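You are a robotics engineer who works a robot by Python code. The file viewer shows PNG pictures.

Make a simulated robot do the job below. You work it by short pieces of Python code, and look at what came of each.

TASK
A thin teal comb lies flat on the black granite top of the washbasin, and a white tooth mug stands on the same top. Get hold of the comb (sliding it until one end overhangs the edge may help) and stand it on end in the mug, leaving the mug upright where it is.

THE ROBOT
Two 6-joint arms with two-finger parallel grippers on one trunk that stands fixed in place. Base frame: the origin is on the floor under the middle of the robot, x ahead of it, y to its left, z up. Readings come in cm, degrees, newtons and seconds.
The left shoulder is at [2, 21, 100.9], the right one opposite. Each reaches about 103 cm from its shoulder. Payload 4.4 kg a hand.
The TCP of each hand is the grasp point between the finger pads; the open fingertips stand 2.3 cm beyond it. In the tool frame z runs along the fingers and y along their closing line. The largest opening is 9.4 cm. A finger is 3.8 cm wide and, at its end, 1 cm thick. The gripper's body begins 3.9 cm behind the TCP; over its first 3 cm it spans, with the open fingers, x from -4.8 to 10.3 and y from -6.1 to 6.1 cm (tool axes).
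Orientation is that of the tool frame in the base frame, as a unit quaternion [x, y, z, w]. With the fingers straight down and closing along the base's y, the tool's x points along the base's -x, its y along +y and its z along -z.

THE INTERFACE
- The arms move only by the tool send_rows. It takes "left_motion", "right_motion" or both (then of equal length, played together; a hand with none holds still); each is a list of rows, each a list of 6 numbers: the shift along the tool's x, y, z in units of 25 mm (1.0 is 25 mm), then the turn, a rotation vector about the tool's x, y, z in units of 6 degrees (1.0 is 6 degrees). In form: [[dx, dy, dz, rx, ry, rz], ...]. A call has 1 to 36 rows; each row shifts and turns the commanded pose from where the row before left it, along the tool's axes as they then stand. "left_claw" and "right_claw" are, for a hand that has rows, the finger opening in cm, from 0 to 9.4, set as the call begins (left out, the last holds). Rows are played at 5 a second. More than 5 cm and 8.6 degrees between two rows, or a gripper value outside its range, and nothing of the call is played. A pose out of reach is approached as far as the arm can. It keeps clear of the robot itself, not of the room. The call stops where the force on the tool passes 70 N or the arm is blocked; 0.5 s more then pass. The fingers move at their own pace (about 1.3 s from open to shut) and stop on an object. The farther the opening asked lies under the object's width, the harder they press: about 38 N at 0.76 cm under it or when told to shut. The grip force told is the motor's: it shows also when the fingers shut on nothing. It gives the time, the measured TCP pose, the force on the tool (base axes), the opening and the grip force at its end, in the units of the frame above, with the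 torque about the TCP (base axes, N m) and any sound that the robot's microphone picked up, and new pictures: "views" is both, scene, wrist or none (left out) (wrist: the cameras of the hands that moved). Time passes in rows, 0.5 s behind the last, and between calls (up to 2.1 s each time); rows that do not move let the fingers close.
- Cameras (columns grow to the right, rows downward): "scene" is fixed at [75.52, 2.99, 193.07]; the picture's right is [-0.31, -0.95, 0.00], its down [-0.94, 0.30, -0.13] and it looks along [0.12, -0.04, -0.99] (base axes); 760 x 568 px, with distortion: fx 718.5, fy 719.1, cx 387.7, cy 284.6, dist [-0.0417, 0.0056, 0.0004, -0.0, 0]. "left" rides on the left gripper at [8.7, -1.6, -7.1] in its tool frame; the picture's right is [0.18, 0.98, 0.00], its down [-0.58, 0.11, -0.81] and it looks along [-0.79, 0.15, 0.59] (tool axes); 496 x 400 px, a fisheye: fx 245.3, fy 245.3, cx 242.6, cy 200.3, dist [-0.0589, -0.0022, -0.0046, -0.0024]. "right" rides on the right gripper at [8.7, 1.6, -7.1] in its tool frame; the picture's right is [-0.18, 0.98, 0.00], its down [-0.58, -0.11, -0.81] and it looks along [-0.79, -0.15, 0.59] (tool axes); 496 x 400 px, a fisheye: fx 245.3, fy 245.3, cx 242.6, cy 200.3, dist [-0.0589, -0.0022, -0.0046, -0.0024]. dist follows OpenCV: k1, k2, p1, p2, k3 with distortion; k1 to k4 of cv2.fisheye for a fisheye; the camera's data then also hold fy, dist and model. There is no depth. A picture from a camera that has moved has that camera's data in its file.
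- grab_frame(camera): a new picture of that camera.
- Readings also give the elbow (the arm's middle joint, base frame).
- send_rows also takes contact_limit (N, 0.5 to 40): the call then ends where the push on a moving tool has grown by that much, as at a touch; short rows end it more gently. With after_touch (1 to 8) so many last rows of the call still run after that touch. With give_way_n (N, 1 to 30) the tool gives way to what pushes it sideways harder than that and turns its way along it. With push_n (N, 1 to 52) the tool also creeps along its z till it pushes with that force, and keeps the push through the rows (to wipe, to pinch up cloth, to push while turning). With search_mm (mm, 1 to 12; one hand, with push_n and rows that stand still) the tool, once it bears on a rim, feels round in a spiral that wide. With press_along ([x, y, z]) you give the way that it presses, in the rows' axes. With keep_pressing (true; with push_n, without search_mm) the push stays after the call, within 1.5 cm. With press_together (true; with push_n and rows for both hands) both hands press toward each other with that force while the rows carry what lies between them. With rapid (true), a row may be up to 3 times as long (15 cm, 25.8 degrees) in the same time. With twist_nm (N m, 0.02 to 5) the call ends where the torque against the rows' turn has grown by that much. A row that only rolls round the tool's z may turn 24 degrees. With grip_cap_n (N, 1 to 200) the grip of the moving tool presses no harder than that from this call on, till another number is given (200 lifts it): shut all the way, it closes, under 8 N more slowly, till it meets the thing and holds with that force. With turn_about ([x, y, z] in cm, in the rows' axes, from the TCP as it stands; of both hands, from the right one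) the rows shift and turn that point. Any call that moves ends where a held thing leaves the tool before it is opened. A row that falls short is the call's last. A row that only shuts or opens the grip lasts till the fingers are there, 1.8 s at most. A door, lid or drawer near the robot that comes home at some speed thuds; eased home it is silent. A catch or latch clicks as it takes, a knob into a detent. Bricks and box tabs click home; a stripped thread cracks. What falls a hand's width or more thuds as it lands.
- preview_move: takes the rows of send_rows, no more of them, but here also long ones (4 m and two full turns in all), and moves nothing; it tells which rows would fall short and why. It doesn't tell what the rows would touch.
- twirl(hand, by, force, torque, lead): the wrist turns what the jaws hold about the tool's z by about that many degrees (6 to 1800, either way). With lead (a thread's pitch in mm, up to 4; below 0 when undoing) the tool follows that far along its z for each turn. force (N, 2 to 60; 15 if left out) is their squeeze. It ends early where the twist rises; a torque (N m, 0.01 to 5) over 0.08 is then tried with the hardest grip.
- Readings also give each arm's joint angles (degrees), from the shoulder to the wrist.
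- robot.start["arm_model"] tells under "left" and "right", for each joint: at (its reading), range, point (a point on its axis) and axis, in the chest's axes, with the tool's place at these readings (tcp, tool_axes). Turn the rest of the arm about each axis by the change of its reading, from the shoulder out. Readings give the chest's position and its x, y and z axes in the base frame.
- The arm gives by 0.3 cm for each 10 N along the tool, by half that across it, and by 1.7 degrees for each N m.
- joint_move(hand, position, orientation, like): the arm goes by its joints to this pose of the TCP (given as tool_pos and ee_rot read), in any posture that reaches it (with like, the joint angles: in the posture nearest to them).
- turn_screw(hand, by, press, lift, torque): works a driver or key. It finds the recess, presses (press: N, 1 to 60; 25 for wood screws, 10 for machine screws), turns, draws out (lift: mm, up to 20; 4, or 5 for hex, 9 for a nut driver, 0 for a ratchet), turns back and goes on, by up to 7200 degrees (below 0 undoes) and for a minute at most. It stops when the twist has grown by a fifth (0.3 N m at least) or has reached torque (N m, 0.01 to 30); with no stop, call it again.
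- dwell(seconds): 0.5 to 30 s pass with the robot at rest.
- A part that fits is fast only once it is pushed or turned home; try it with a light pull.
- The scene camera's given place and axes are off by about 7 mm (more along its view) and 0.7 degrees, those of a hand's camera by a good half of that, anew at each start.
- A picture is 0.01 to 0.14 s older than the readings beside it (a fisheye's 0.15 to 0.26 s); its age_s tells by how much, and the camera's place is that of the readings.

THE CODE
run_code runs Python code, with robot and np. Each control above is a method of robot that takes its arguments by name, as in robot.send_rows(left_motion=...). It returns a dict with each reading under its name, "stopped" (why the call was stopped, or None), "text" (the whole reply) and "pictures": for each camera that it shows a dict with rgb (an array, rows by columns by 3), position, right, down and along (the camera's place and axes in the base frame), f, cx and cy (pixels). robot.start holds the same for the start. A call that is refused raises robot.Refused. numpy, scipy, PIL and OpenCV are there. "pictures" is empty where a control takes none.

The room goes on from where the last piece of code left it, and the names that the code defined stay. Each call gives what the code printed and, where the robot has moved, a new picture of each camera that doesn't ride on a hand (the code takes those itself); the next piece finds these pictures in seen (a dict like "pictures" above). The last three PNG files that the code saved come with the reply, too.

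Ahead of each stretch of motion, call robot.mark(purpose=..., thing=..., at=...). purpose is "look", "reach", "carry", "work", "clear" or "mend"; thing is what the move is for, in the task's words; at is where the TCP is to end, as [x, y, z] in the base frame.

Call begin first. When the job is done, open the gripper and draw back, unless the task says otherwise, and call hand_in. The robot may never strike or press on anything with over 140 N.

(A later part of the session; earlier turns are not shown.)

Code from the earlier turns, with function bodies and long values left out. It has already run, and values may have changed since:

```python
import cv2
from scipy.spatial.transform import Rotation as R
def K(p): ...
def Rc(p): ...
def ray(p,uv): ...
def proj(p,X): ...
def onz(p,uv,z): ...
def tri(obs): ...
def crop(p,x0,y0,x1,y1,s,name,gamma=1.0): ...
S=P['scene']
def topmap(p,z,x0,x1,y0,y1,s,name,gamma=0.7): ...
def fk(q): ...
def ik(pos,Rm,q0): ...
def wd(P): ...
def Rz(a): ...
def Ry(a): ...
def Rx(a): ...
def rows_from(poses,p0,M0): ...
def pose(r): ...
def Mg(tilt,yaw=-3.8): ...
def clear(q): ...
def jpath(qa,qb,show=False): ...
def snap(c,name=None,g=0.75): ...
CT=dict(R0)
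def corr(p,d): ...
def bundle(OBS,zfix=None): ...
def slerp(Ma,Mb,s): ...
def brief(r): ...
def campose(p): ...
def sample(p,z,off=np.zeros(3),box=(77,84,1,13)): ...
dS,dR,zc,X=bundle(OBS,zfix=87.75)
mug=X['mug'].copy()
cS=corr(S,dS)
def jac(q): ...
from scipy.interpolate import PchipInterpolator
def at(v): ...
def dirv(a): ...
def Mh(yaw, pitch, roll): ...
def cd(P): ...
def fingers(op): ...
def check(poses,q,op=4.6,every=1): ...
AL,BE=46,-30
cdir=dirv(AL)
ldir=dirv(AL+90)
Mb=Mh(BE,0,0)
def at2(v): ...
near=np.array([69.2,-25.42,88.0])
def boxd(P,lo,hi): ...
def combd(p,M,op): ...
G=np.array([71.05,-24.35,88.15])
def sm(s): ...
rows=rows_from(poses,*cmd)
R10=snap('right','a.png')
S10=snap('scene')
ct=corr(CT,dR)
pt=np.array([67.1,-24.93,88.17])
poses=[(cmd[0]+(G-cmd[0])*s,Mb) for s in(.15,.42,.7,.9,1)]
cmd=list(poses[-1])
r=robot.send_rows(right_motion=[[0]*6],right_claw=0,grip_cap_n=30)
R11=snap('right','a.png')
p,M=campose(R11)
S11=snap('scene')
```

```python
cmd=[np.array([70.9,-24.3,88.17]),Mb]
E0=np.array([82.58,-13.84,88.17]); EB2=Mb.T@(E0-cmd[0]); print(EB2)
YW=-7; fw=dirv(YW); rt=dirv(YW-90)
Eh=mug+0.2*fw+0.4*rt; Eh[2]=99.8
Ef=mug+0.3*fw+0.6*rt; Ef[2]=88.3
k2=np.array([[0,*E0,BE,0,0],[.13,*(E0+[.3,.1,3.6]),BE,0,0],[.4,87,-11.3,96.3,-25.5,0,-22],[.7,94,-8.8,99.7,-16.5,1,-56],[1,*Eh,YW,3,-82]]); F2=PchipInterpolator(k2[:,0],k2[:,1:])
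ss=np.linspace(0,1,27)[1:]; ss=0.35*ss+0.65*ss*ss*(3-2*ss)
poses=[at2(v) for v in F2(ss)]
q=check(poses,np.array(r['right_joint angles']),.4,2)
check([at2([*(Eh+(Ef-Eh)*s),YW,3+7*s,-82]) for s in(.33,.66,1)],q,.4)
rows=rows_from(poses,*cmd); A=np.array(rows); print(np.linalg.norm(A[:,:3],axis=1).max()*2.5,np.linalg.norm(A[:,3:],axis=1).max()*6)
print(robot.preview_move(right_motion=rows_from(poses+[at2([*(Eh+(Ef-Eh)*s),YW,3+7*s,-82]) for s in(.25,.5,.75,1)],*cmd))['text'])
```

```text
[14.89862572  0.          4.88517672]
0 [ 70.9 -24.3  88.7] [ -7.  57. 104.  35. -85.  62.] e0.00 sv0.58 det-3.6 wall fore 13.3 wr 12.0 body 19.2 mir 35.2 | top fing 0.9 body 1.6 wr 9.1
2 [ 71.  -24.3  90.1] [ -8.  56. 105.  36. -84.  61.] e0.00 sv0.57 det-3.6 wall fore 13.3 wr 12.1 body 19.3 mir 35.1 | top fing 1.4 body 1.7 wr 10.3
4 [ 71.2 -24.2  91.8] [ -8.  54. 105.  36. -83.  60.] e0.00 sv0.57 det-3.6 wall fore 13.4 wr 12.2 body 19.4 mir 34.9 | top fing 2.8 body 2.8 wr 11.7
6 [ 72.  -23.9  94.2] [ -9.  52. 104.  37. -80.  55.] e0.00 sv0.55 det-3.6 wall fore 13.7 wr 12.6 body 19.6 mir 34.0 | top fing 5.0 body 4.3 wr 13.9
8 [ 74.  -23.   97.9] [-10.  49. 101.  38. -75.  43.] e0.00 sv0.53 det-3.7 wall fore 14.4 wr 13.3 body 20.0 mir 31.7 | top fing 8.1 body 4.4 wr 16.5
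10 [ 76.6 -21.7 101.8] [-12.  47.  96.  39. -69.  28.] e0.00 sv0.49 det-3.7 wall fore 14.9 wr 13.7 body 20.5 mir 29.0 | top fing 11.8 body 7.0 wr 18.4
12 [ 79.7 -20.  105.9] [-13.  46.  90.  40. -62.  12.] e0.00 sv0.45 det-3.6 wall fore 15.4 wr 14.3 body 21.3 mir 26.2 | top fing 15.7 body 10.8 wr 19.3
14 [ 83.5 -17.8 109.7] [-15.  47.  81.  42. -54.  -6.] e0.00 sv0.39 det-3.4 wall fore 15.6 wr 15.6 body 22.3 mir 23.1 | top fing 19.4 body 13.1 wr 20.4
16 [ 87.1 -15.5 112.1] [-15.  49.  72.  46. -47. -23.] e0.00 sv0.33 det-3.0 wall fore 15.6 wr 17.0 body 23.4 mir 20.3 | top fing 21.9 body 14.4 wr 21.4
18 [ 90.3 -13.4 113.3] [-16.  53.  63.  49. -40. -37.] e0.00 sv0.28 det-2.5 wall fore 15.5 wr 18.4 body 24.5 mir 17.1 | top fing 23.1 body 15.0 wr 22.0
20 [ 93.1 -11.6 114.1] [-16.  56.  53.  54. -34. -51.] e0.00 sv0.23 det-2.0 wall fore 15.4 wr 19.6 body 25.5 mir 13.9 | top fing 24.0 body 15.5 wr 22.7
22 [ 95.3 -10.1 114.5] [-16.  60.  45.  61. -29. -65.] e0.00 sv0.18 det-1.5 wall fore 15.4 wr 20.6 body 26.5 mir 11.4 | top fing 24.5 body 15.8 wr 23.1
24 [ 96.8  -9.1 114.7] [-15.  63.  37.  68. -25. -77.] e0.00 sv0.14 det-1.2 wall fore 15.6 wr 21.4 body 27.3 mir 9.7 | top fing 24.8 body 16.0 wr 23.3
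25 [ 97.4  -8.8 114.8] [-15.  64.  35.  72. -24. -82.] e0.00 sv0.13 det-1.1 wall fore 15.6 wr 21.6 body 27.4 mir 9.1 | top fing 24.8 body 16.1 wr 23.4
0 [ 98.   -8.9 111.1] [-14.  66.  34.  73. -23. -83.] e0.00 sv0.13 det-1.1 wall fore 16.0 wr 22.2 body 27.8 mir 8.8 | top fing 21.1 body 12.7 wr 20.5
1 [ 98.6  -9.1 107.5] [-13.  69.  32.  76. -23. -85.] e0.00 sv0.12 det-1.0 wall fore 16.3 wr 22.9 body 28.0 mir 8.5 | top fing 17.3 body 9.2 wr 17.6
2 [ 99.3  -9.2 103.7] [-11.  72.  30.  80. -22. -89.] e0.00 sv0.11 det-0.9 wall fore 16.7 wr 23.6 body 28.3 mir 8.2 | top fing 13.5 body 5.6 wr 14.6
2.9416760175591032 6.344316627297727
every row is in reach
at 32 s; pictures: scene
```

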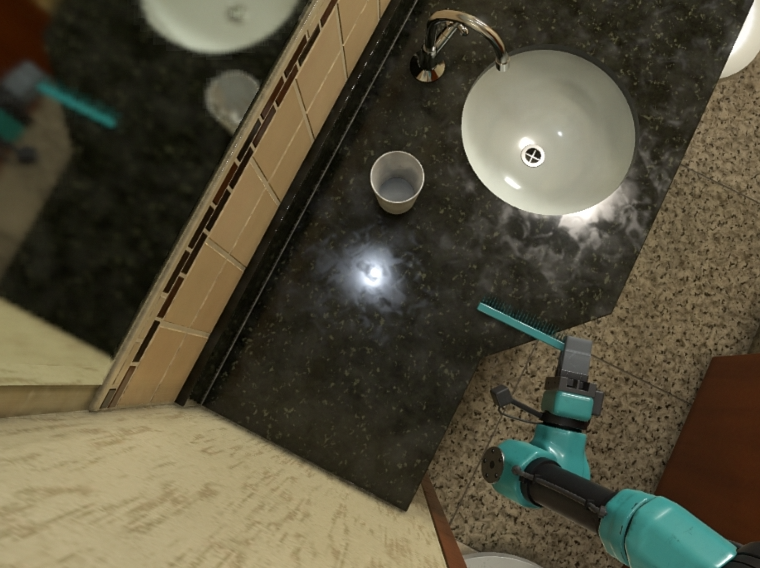

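```python
robot.mark(purpose='carry',thing='comb',at=at2([*Ef,YW,10,-82])[0].round(1).tolist())
r=robot.send_rows(right_motion=rows); brief(r); cmd=list(poses[-1])
R12=snap('right','a.png'); p,M=campose(R12); print(p.round(2),cmd[0],np.degrees(R.from_matrix(M@cmd[1].T).as_rotvec()).round(2))
S12=snap('scene'); crop(S12,340,90,480,240,7,'b.png',0.7)
wT=Mb.T@ldir
print('free end corners',proj(cS,[cmd[0]+cmd[1]@(EB2+k*wT) for k in(1.6,.4,-1.6)]).round(1))
```

```text
t 37.6
stopped None
right_tool_pos [97.69, -9.02, 114.71]
right_ee_rot [0.094, 0.72, 0.006, 0.688]
right_wrist_force [0.6, -0.7, -0.9]
right_torque [0.02, -0.01, 0.01]
right_opening 0.32
right_grasp_force 30.1
right_joint angles [-14.7, 64.2, 0.0, 33.6, 72.8, -23.5, -83.2]
["right joints allow a turn about the tool's z of: [250.0, -90.0]"]
[ 97.55  -8.73 114.68] [ 97.37270498  -8.7913636  114.78908438] [-0.1   0.06 -0.02]
free end corners [[402.1 181. ]
 [400.7 172.2]
 [398.5 157.3]]
at 38 s; pictures: scene, a.png, b.png
```

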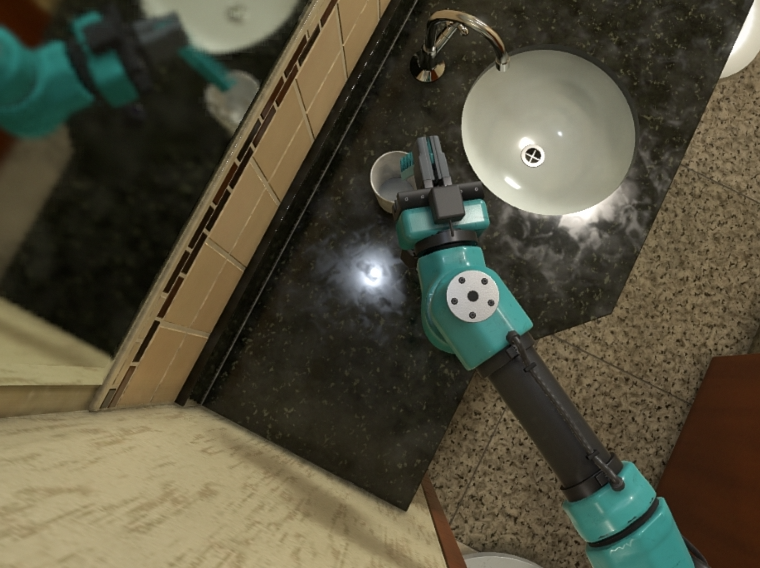

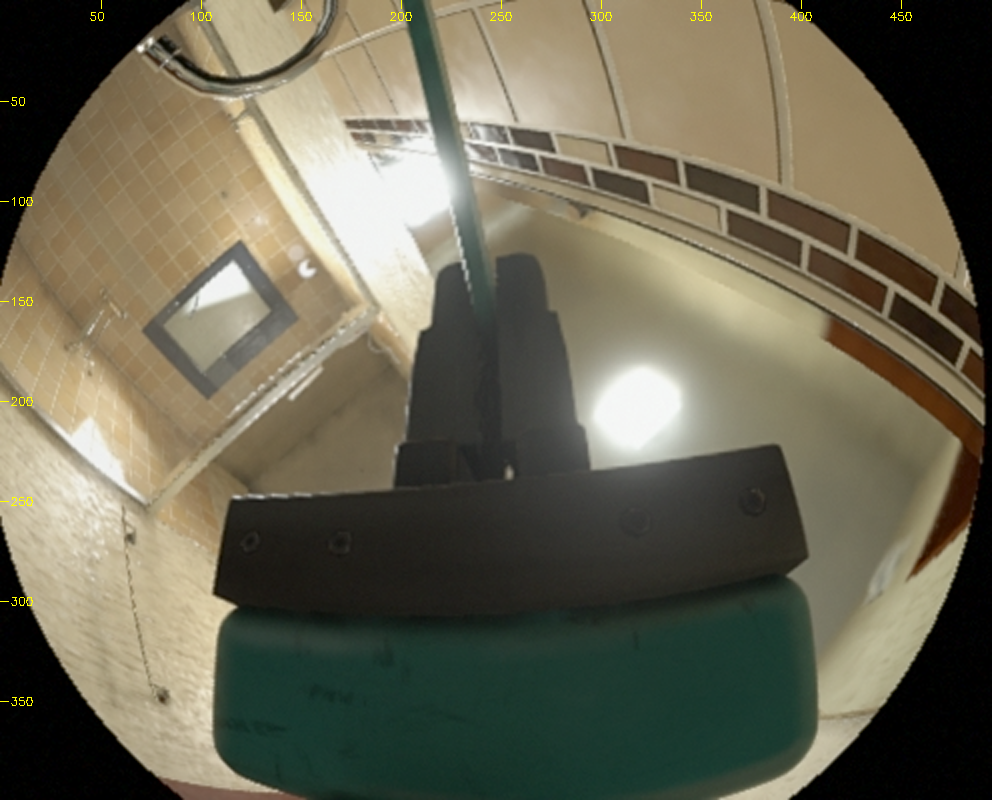

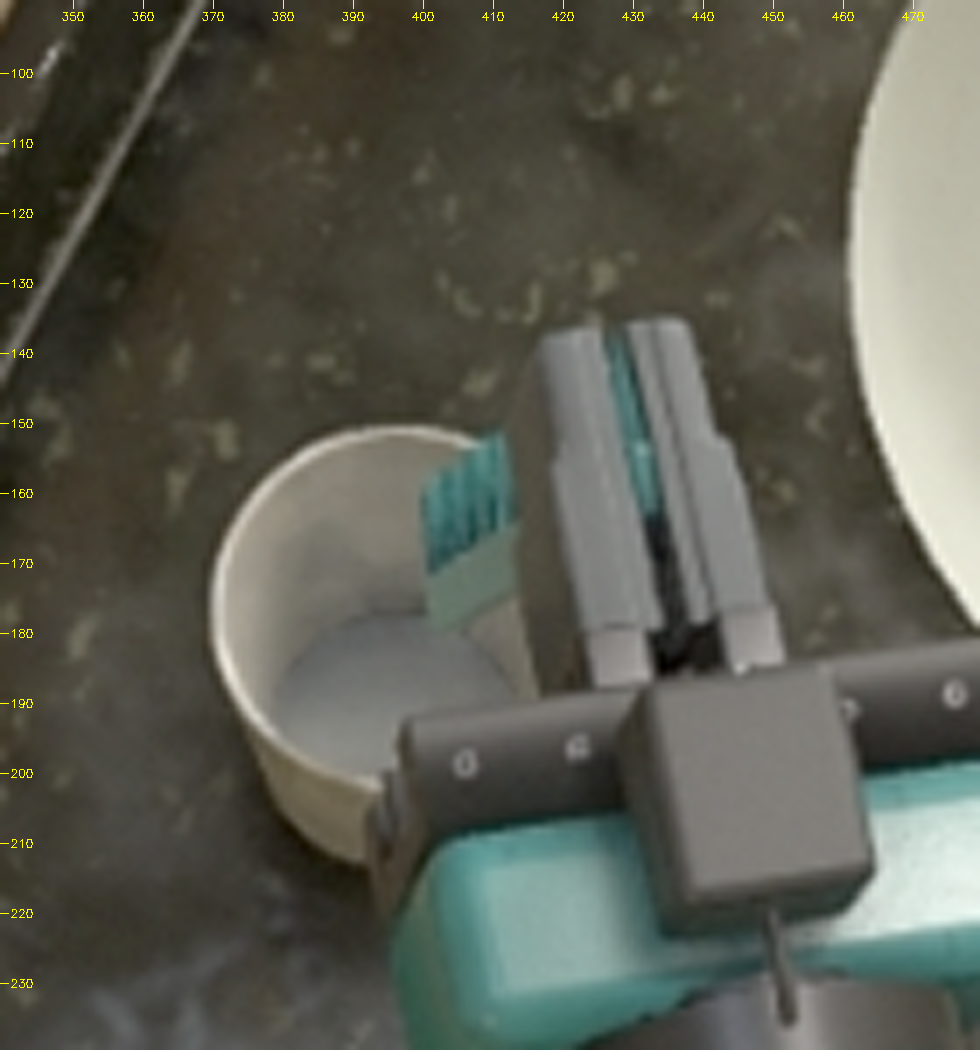

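```python
cmd[0]=np.array([97.55,-8.83,114.72])
E1=Ef.copy(); E1[2]=89.4
ss=np.linspace(0,1,11)[1:]; ss=0.3*ss+0.7*ss*ss*(3-2*ss)
poses=[at2([*(Eh+(E1-Eh)*s),YW,3+7*s,-82]) for s in ss]
r=robot.send_rows(right_motion=rows_from(poses,*cmd)); brief(r); cmd=list(poses[-1]); print(cmd[0])
assert r['stopped'] is None and np.linalg.norm(r['right_wrist_force'])<3.5
poses=[(cmd[0]-[0,0,.13*k],cmd[1]) for k in range(1,15)]
r=robot.send_rows(right_motion=rows_from(poses,*cmd),contact_limit=3); brief(r)
R13=snap('right','a.png'); p,M=campose(R13); print(p.round(2),'free end',(p+M@EB2).round(2))
S13=snap('scene'); crop(S13,340,90,480,240,7,'b.png',0.7)
```

```text
t 40.1
stopped None
right_tool_pos [99.23, -9.23, 104.79]
right_ee_rot [0.101, 0.76, 0.004, 0.642]
right_wrist_force [0.0, 0.4, -0.5]
right_torque [-0.01, 0.01, -0.01]
right_opening 0.32
right_grasp_force 29.9
right_joint angles [-11.5, 70.9, 0.0, 29.6, 82.6, -21.6, -91.3]
["right joints allow a turn about the tool's z of: [260.0, -80.0]"]
[ 99.29105944  -9.22840988 104.77779452]
t 42.3
stopped stopped in row 9 (right hand): the force on the tool changed by as much as was asked; the commanded pose now lies on the row's line, as far along as the tool got
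right_tool_pos [99.19, -9.32, 104.02]
right_ee_rot [0.1, 0.759, 0.005, 0.643]
right_wrist_force [-0.7, 0.3, 0.9]
right_torque [0.01, -0.01, 0.01]
right_opening 0.32
right_grasp_force 30.2
right_joint angles [-11.5, 71.2, 0.0, 30.1, 80.4, -21.7, -89.0]
["right joints allow a turn about the tool's z of: [260.0, -80.0]", "stopped in row 9 (right hand): the force on the tool changed by as much as was asked; the commanded pose now lies on the row's line, as far along as the tool got"]
[ 99.16  -9.21 103.97] free end [101.64  -7.43  88.59]
at 42 s; pictures: scene, a.png, b.png
```

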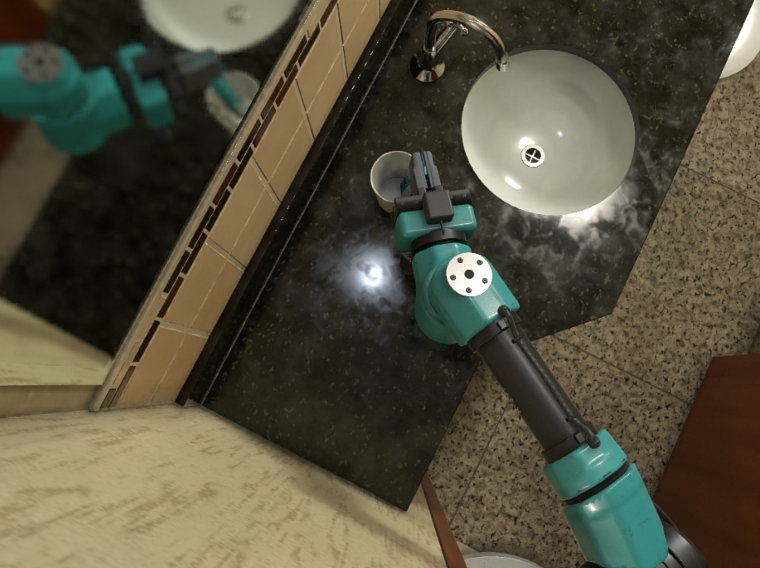

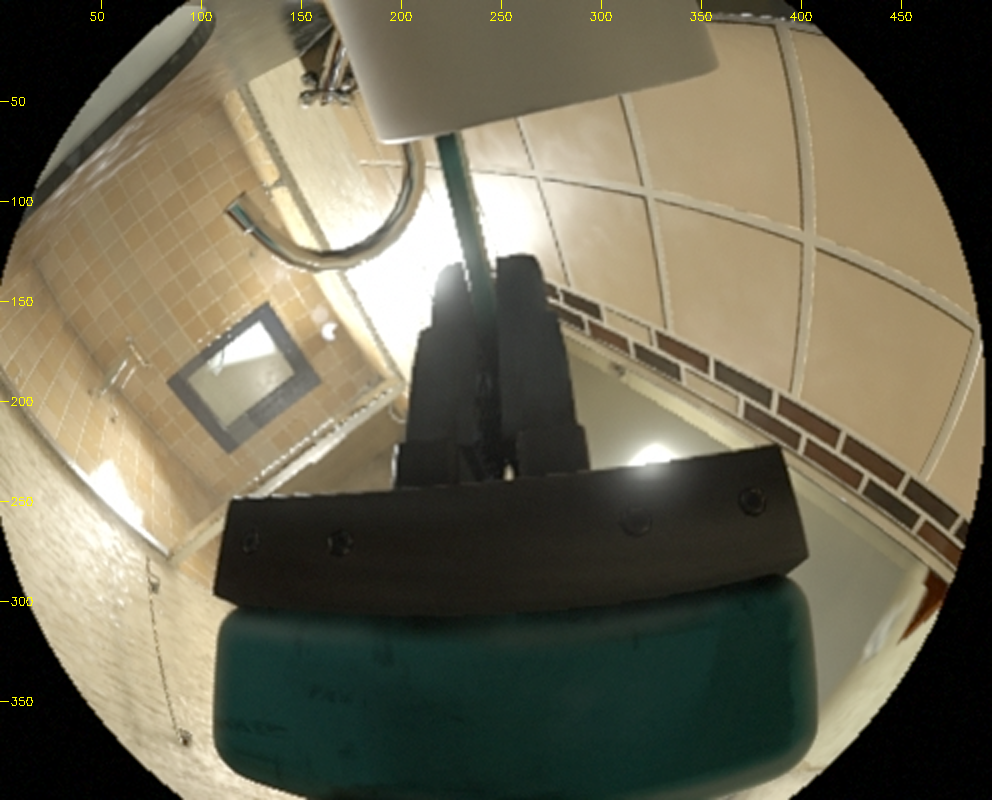

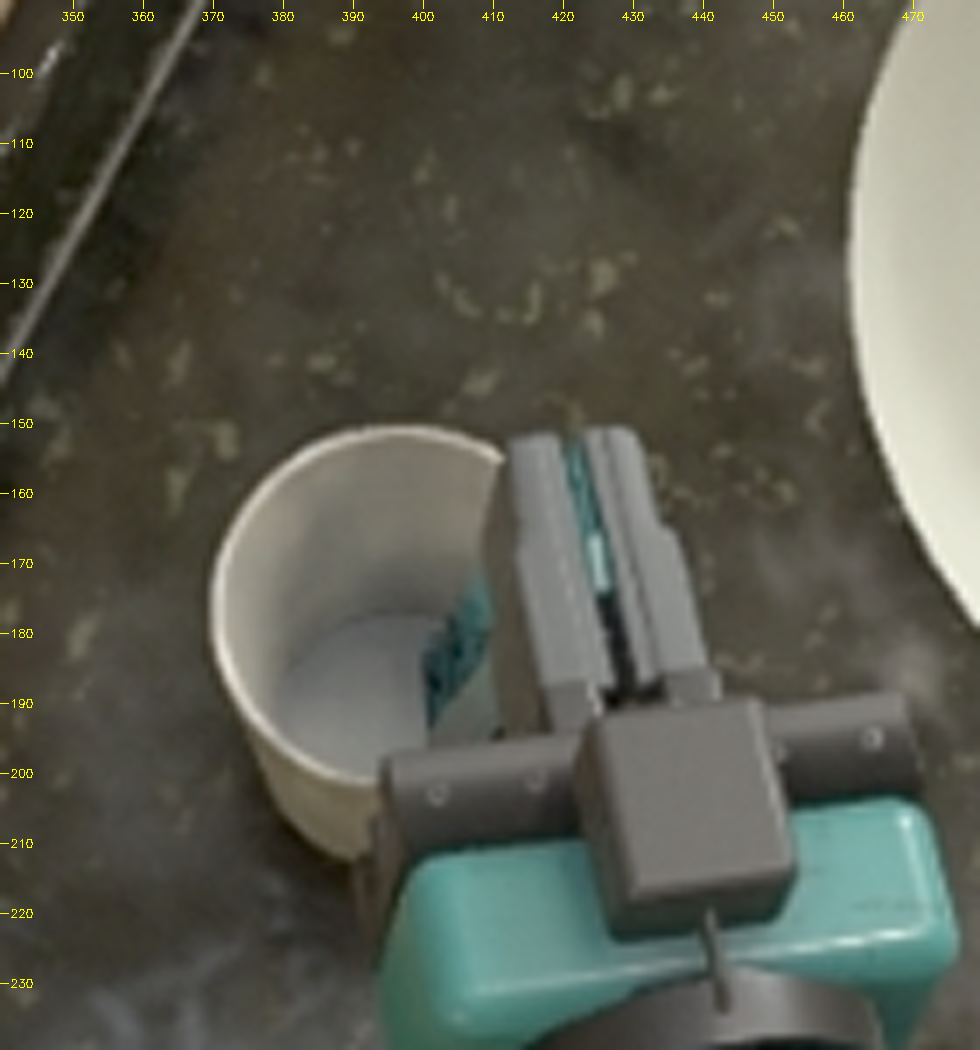

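```python
cmd[0]=np.array([99.2,-9.25,104.0])
back=cmd[0]-13*fw+[0,-3,5]
robot.mark(purpose='clear',thing='comb',at=back.round(1).tolist())
r=robot.send_rows(right_motion=[[0]*6],right_claw=7.5); brief(r)
R14=snap('right','a.png')
S14=snap('scene'); crop(S14,340,90,480,240,7,'b.png',0.7)
```

```text
t 43.4
stopped None
right_tool_pos [99.19, -9.31, 104.0]
right_ee_rot [0.1, 0.759, 0.005, 0.643]
right_wrist_force [0.3, 0.7, 0.3]
right_torque [0.01, -0.01, 0.03]
right_opening 7.5
right_grasp_force 0.1
right_joint angles [-11.5, 71.2, 0.0, 30.2, 80.4, -21.7, -89.0]
["right joints allow a turn about the tool's z of: [260.0, -80.0]"]
at 43 s; pictures: scene, a.png, b.png
```

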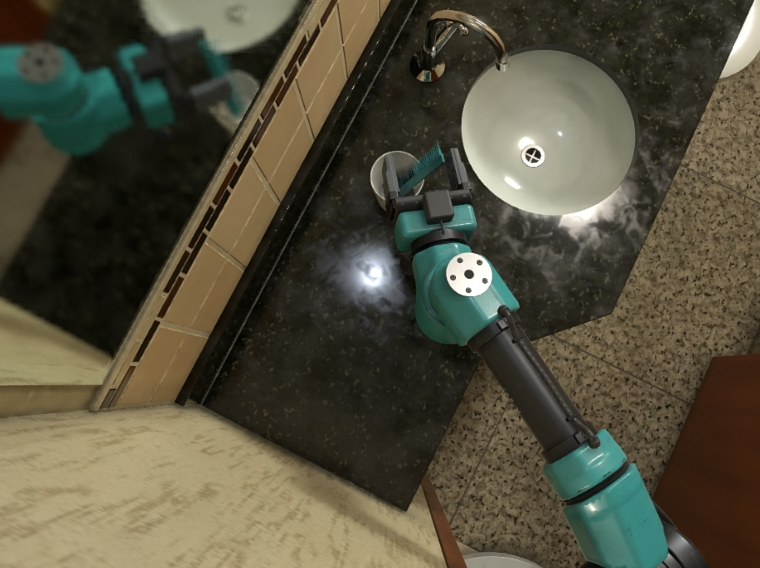

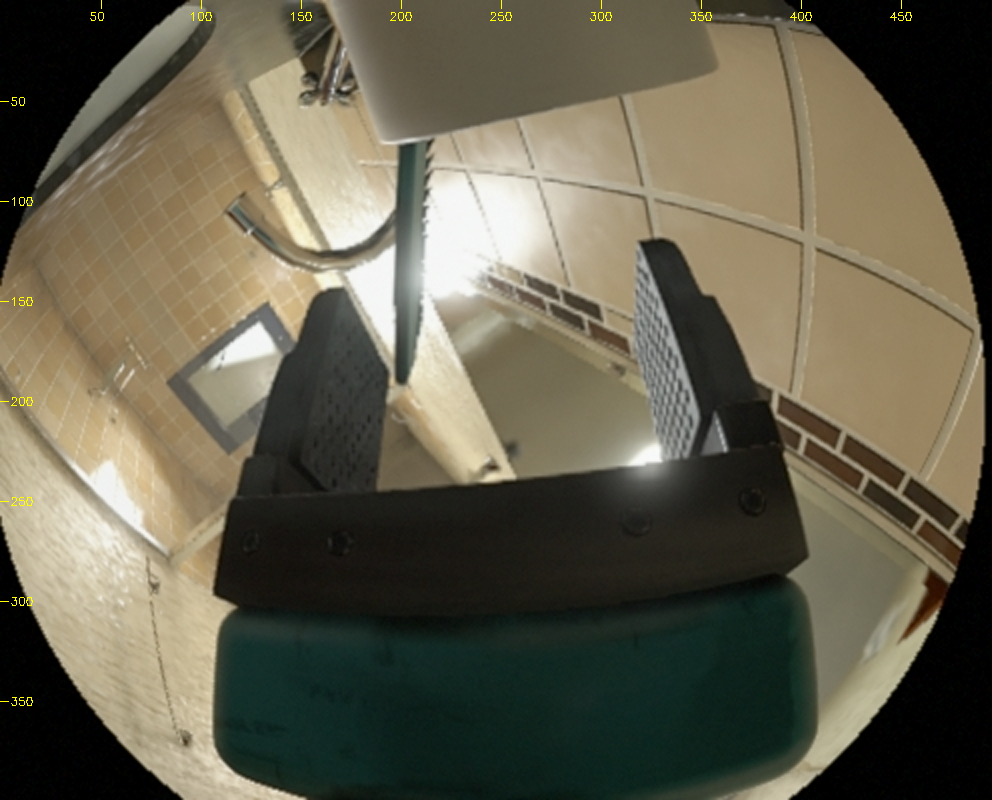

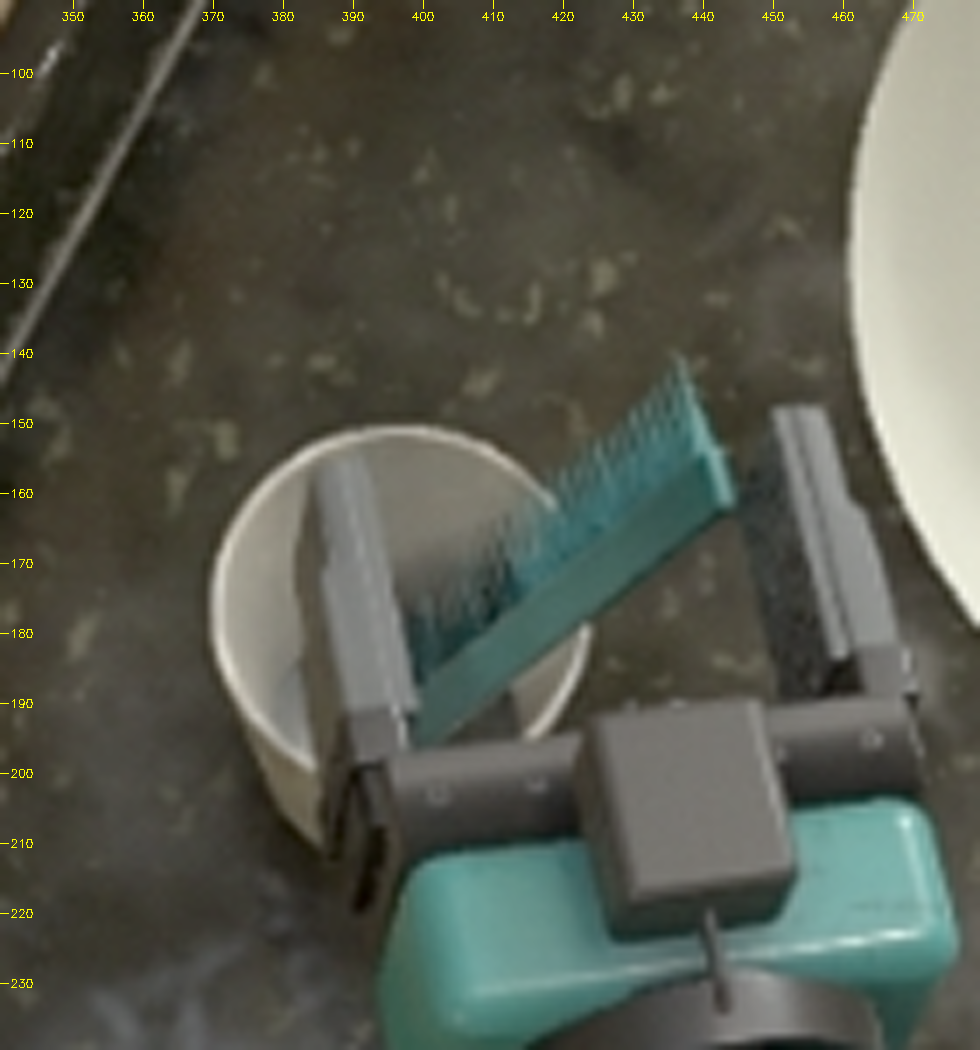

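```python
ss=np.linspace(0,1,10)[1:]; ss=0.3*ss+0.7*ss*ss*(3-2*ss)
poses=[(cmd[0]-13*fw*s+np.array([0,-3*s*s,2.3*s+2.7*s*s]),cmd[1]) for s in ss]
check(poses,np.array(r['right_joint angles']),9,4)
rows=rows_from(poses,*cmd); pv=robot.preview_move(right_motion=rows); print(pv['text']); assert 'every row is in reach' in pv['text']
r=robot.send_rows(right_motion=rows,right_claw=9.4); brief(r)
R15=snap('right','a.png')
S15=snap('scene'); crop(S15,340,90,480,240,7,'b.png',0.7)
```

```text
0 [ 98.5  -9.2 104.1] [-12.  70.  34.  76. -23. -84.] e0.00 sv0.12 det-1.0 wall fore 16.5 wr 22.9 body 27.7 mir 8.7 | top fing 13.3 body 6.1 wr 15.0
4 [ 91.8  -9.3 106.2] [-15.  58.  59.  55. -31. -60.] e0.00 sv0.21 det-1.9 wall fore 15.0 wr 18.3 body 23.1 mir 13.5 | top fing 15.4 body 8.2 wr 17.4
8 [ 86.3 -10.7 109. ] [-17.  49.  73.  50. -36. -53.] e0.00 sv0.25 det-2.3 wall fore 14.2 wr 15.4 body 20.1 mir 18.4 | top fing 18.2 body 10.9 wr 20.8
every row is in reach
t 45.6
stopped None
right_tool_pos [86.23, -10.75, 108.89]
right_ee_rot [0.099, 0.76, 0.005, 0.643]
right_wrist_force [-0.5, 0.0, 0.8]
right_torque [0.0, 0.0, 0.03]
right_opening 9.37
right_grasp_force 0.1
right_joint angles [-16.8, 49.5, 0.0, 73.1, 50.1, -35.7, -52.7]
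["right joints allow a turn about the tool's z of: [220.0, -120.0]"]
at 46 s; pictures: scene, a.png, b.png
```

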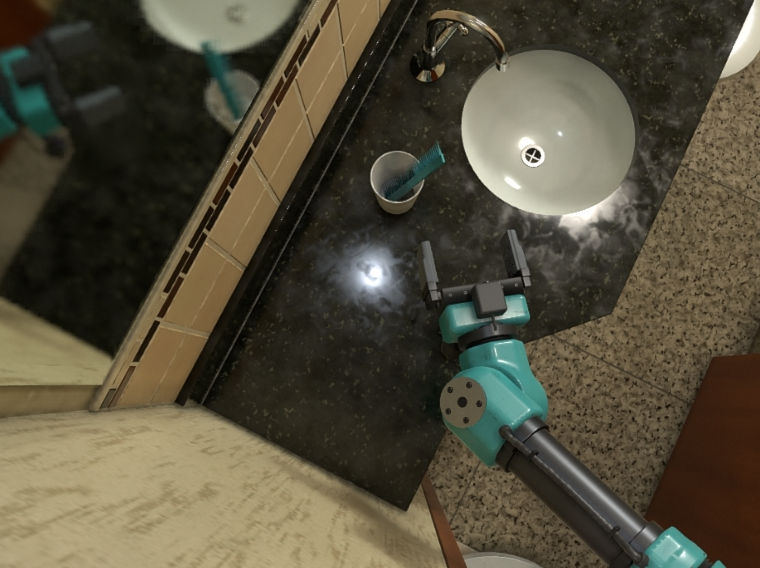

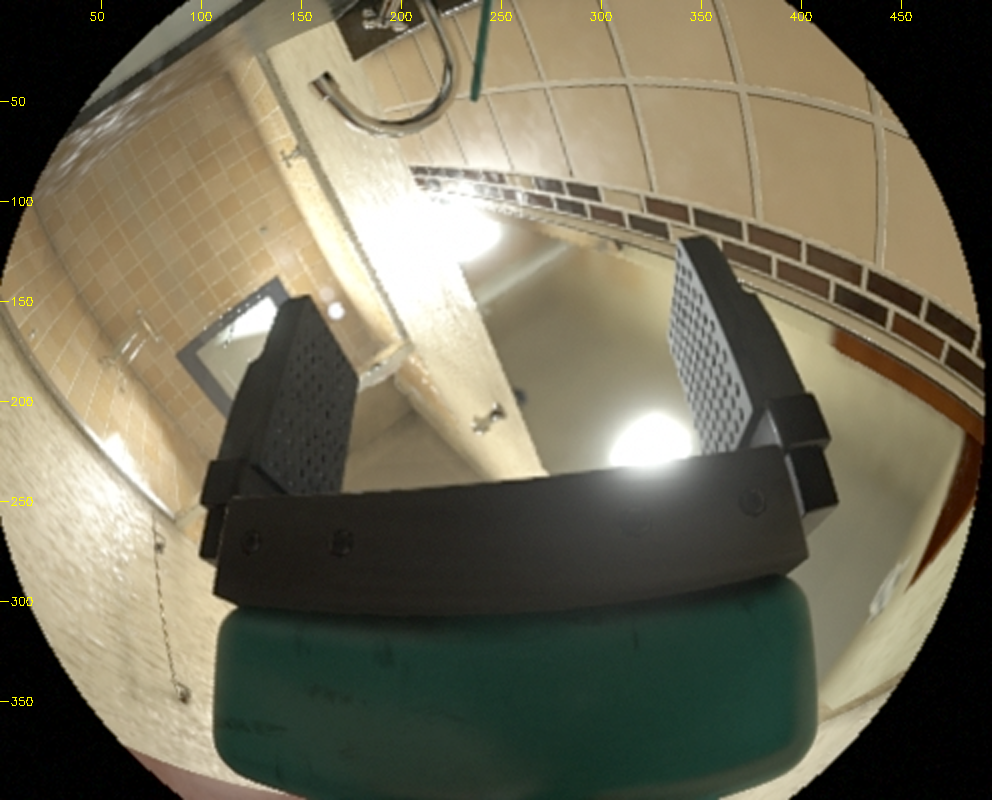

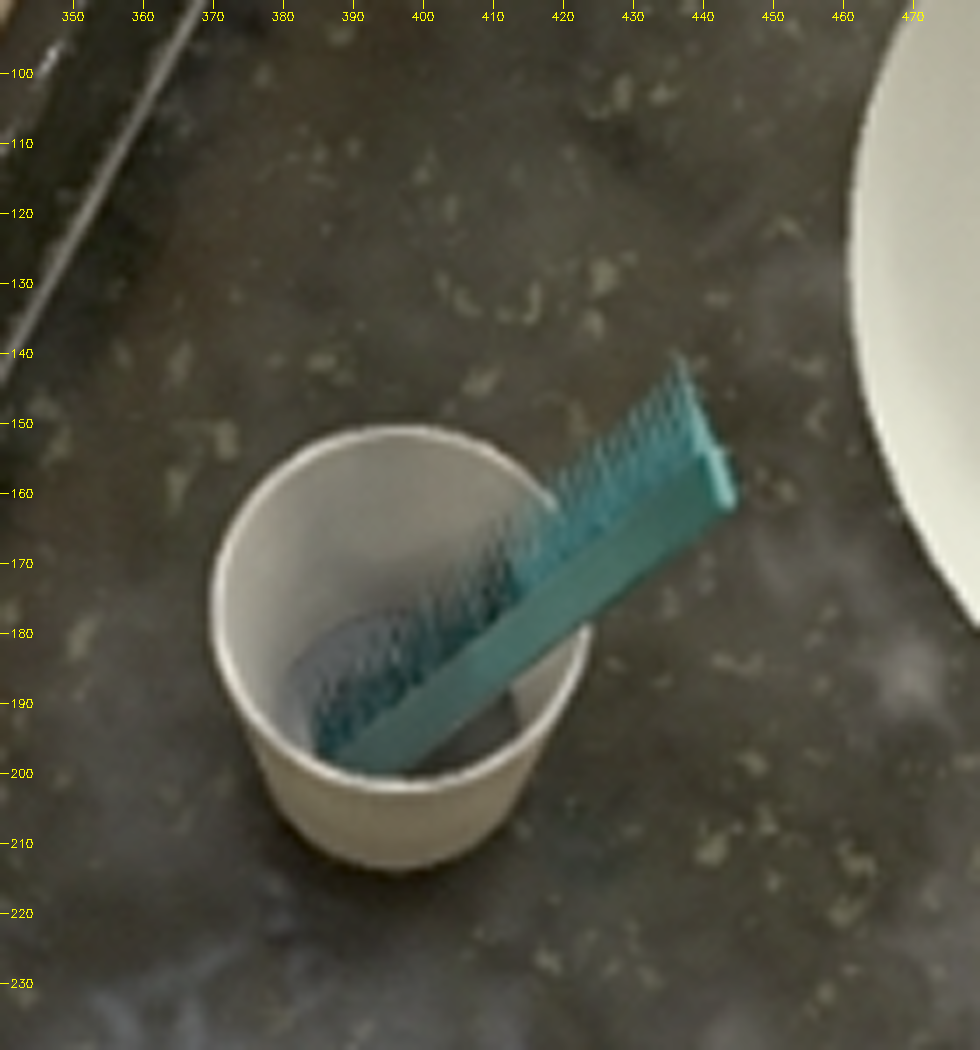

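```python
top,res=tri([(cS,(444,162)),(corr(R15,dR),(236,50)),(corr(R14,dR),(200,191))]); print('top corner',top,res)
foot=onz(cS,(385,197.5),88.3); tp=onz(cS,(441,153.5),top[2]); d=tp-foot
print('foot',foot.round(1),'length',np.linalg.norm(d).round(1),'lean',np.degrees(np.arccos(d[2]/np.linalg.norm(d))).round(1))
g=lambda p:cv2.cvtColor(p['rgb'],cv2.COLOR_RGB2GRAY)
m=cv2.matchTemplate(g(S15)[140:180,360:405],g(S)[145:175,365:400],cv2.TM_CCOEFF_NORMED); print('mug shift px',np.array(np.unravel_index(m.argmax(),m.shape))-5,m.max())
```

```text
top corner [ 99.73 -12.35 104.19] [0.07 0.08 0.14]
foot [101.5  -4.9  88.3] length 17.6 lean 25.1
mug shift px [0 0] 0.99429727
at 46 s; pictures: none, as the robot has not moved
```

Request:
hand_in()

```text
Handed in.
```

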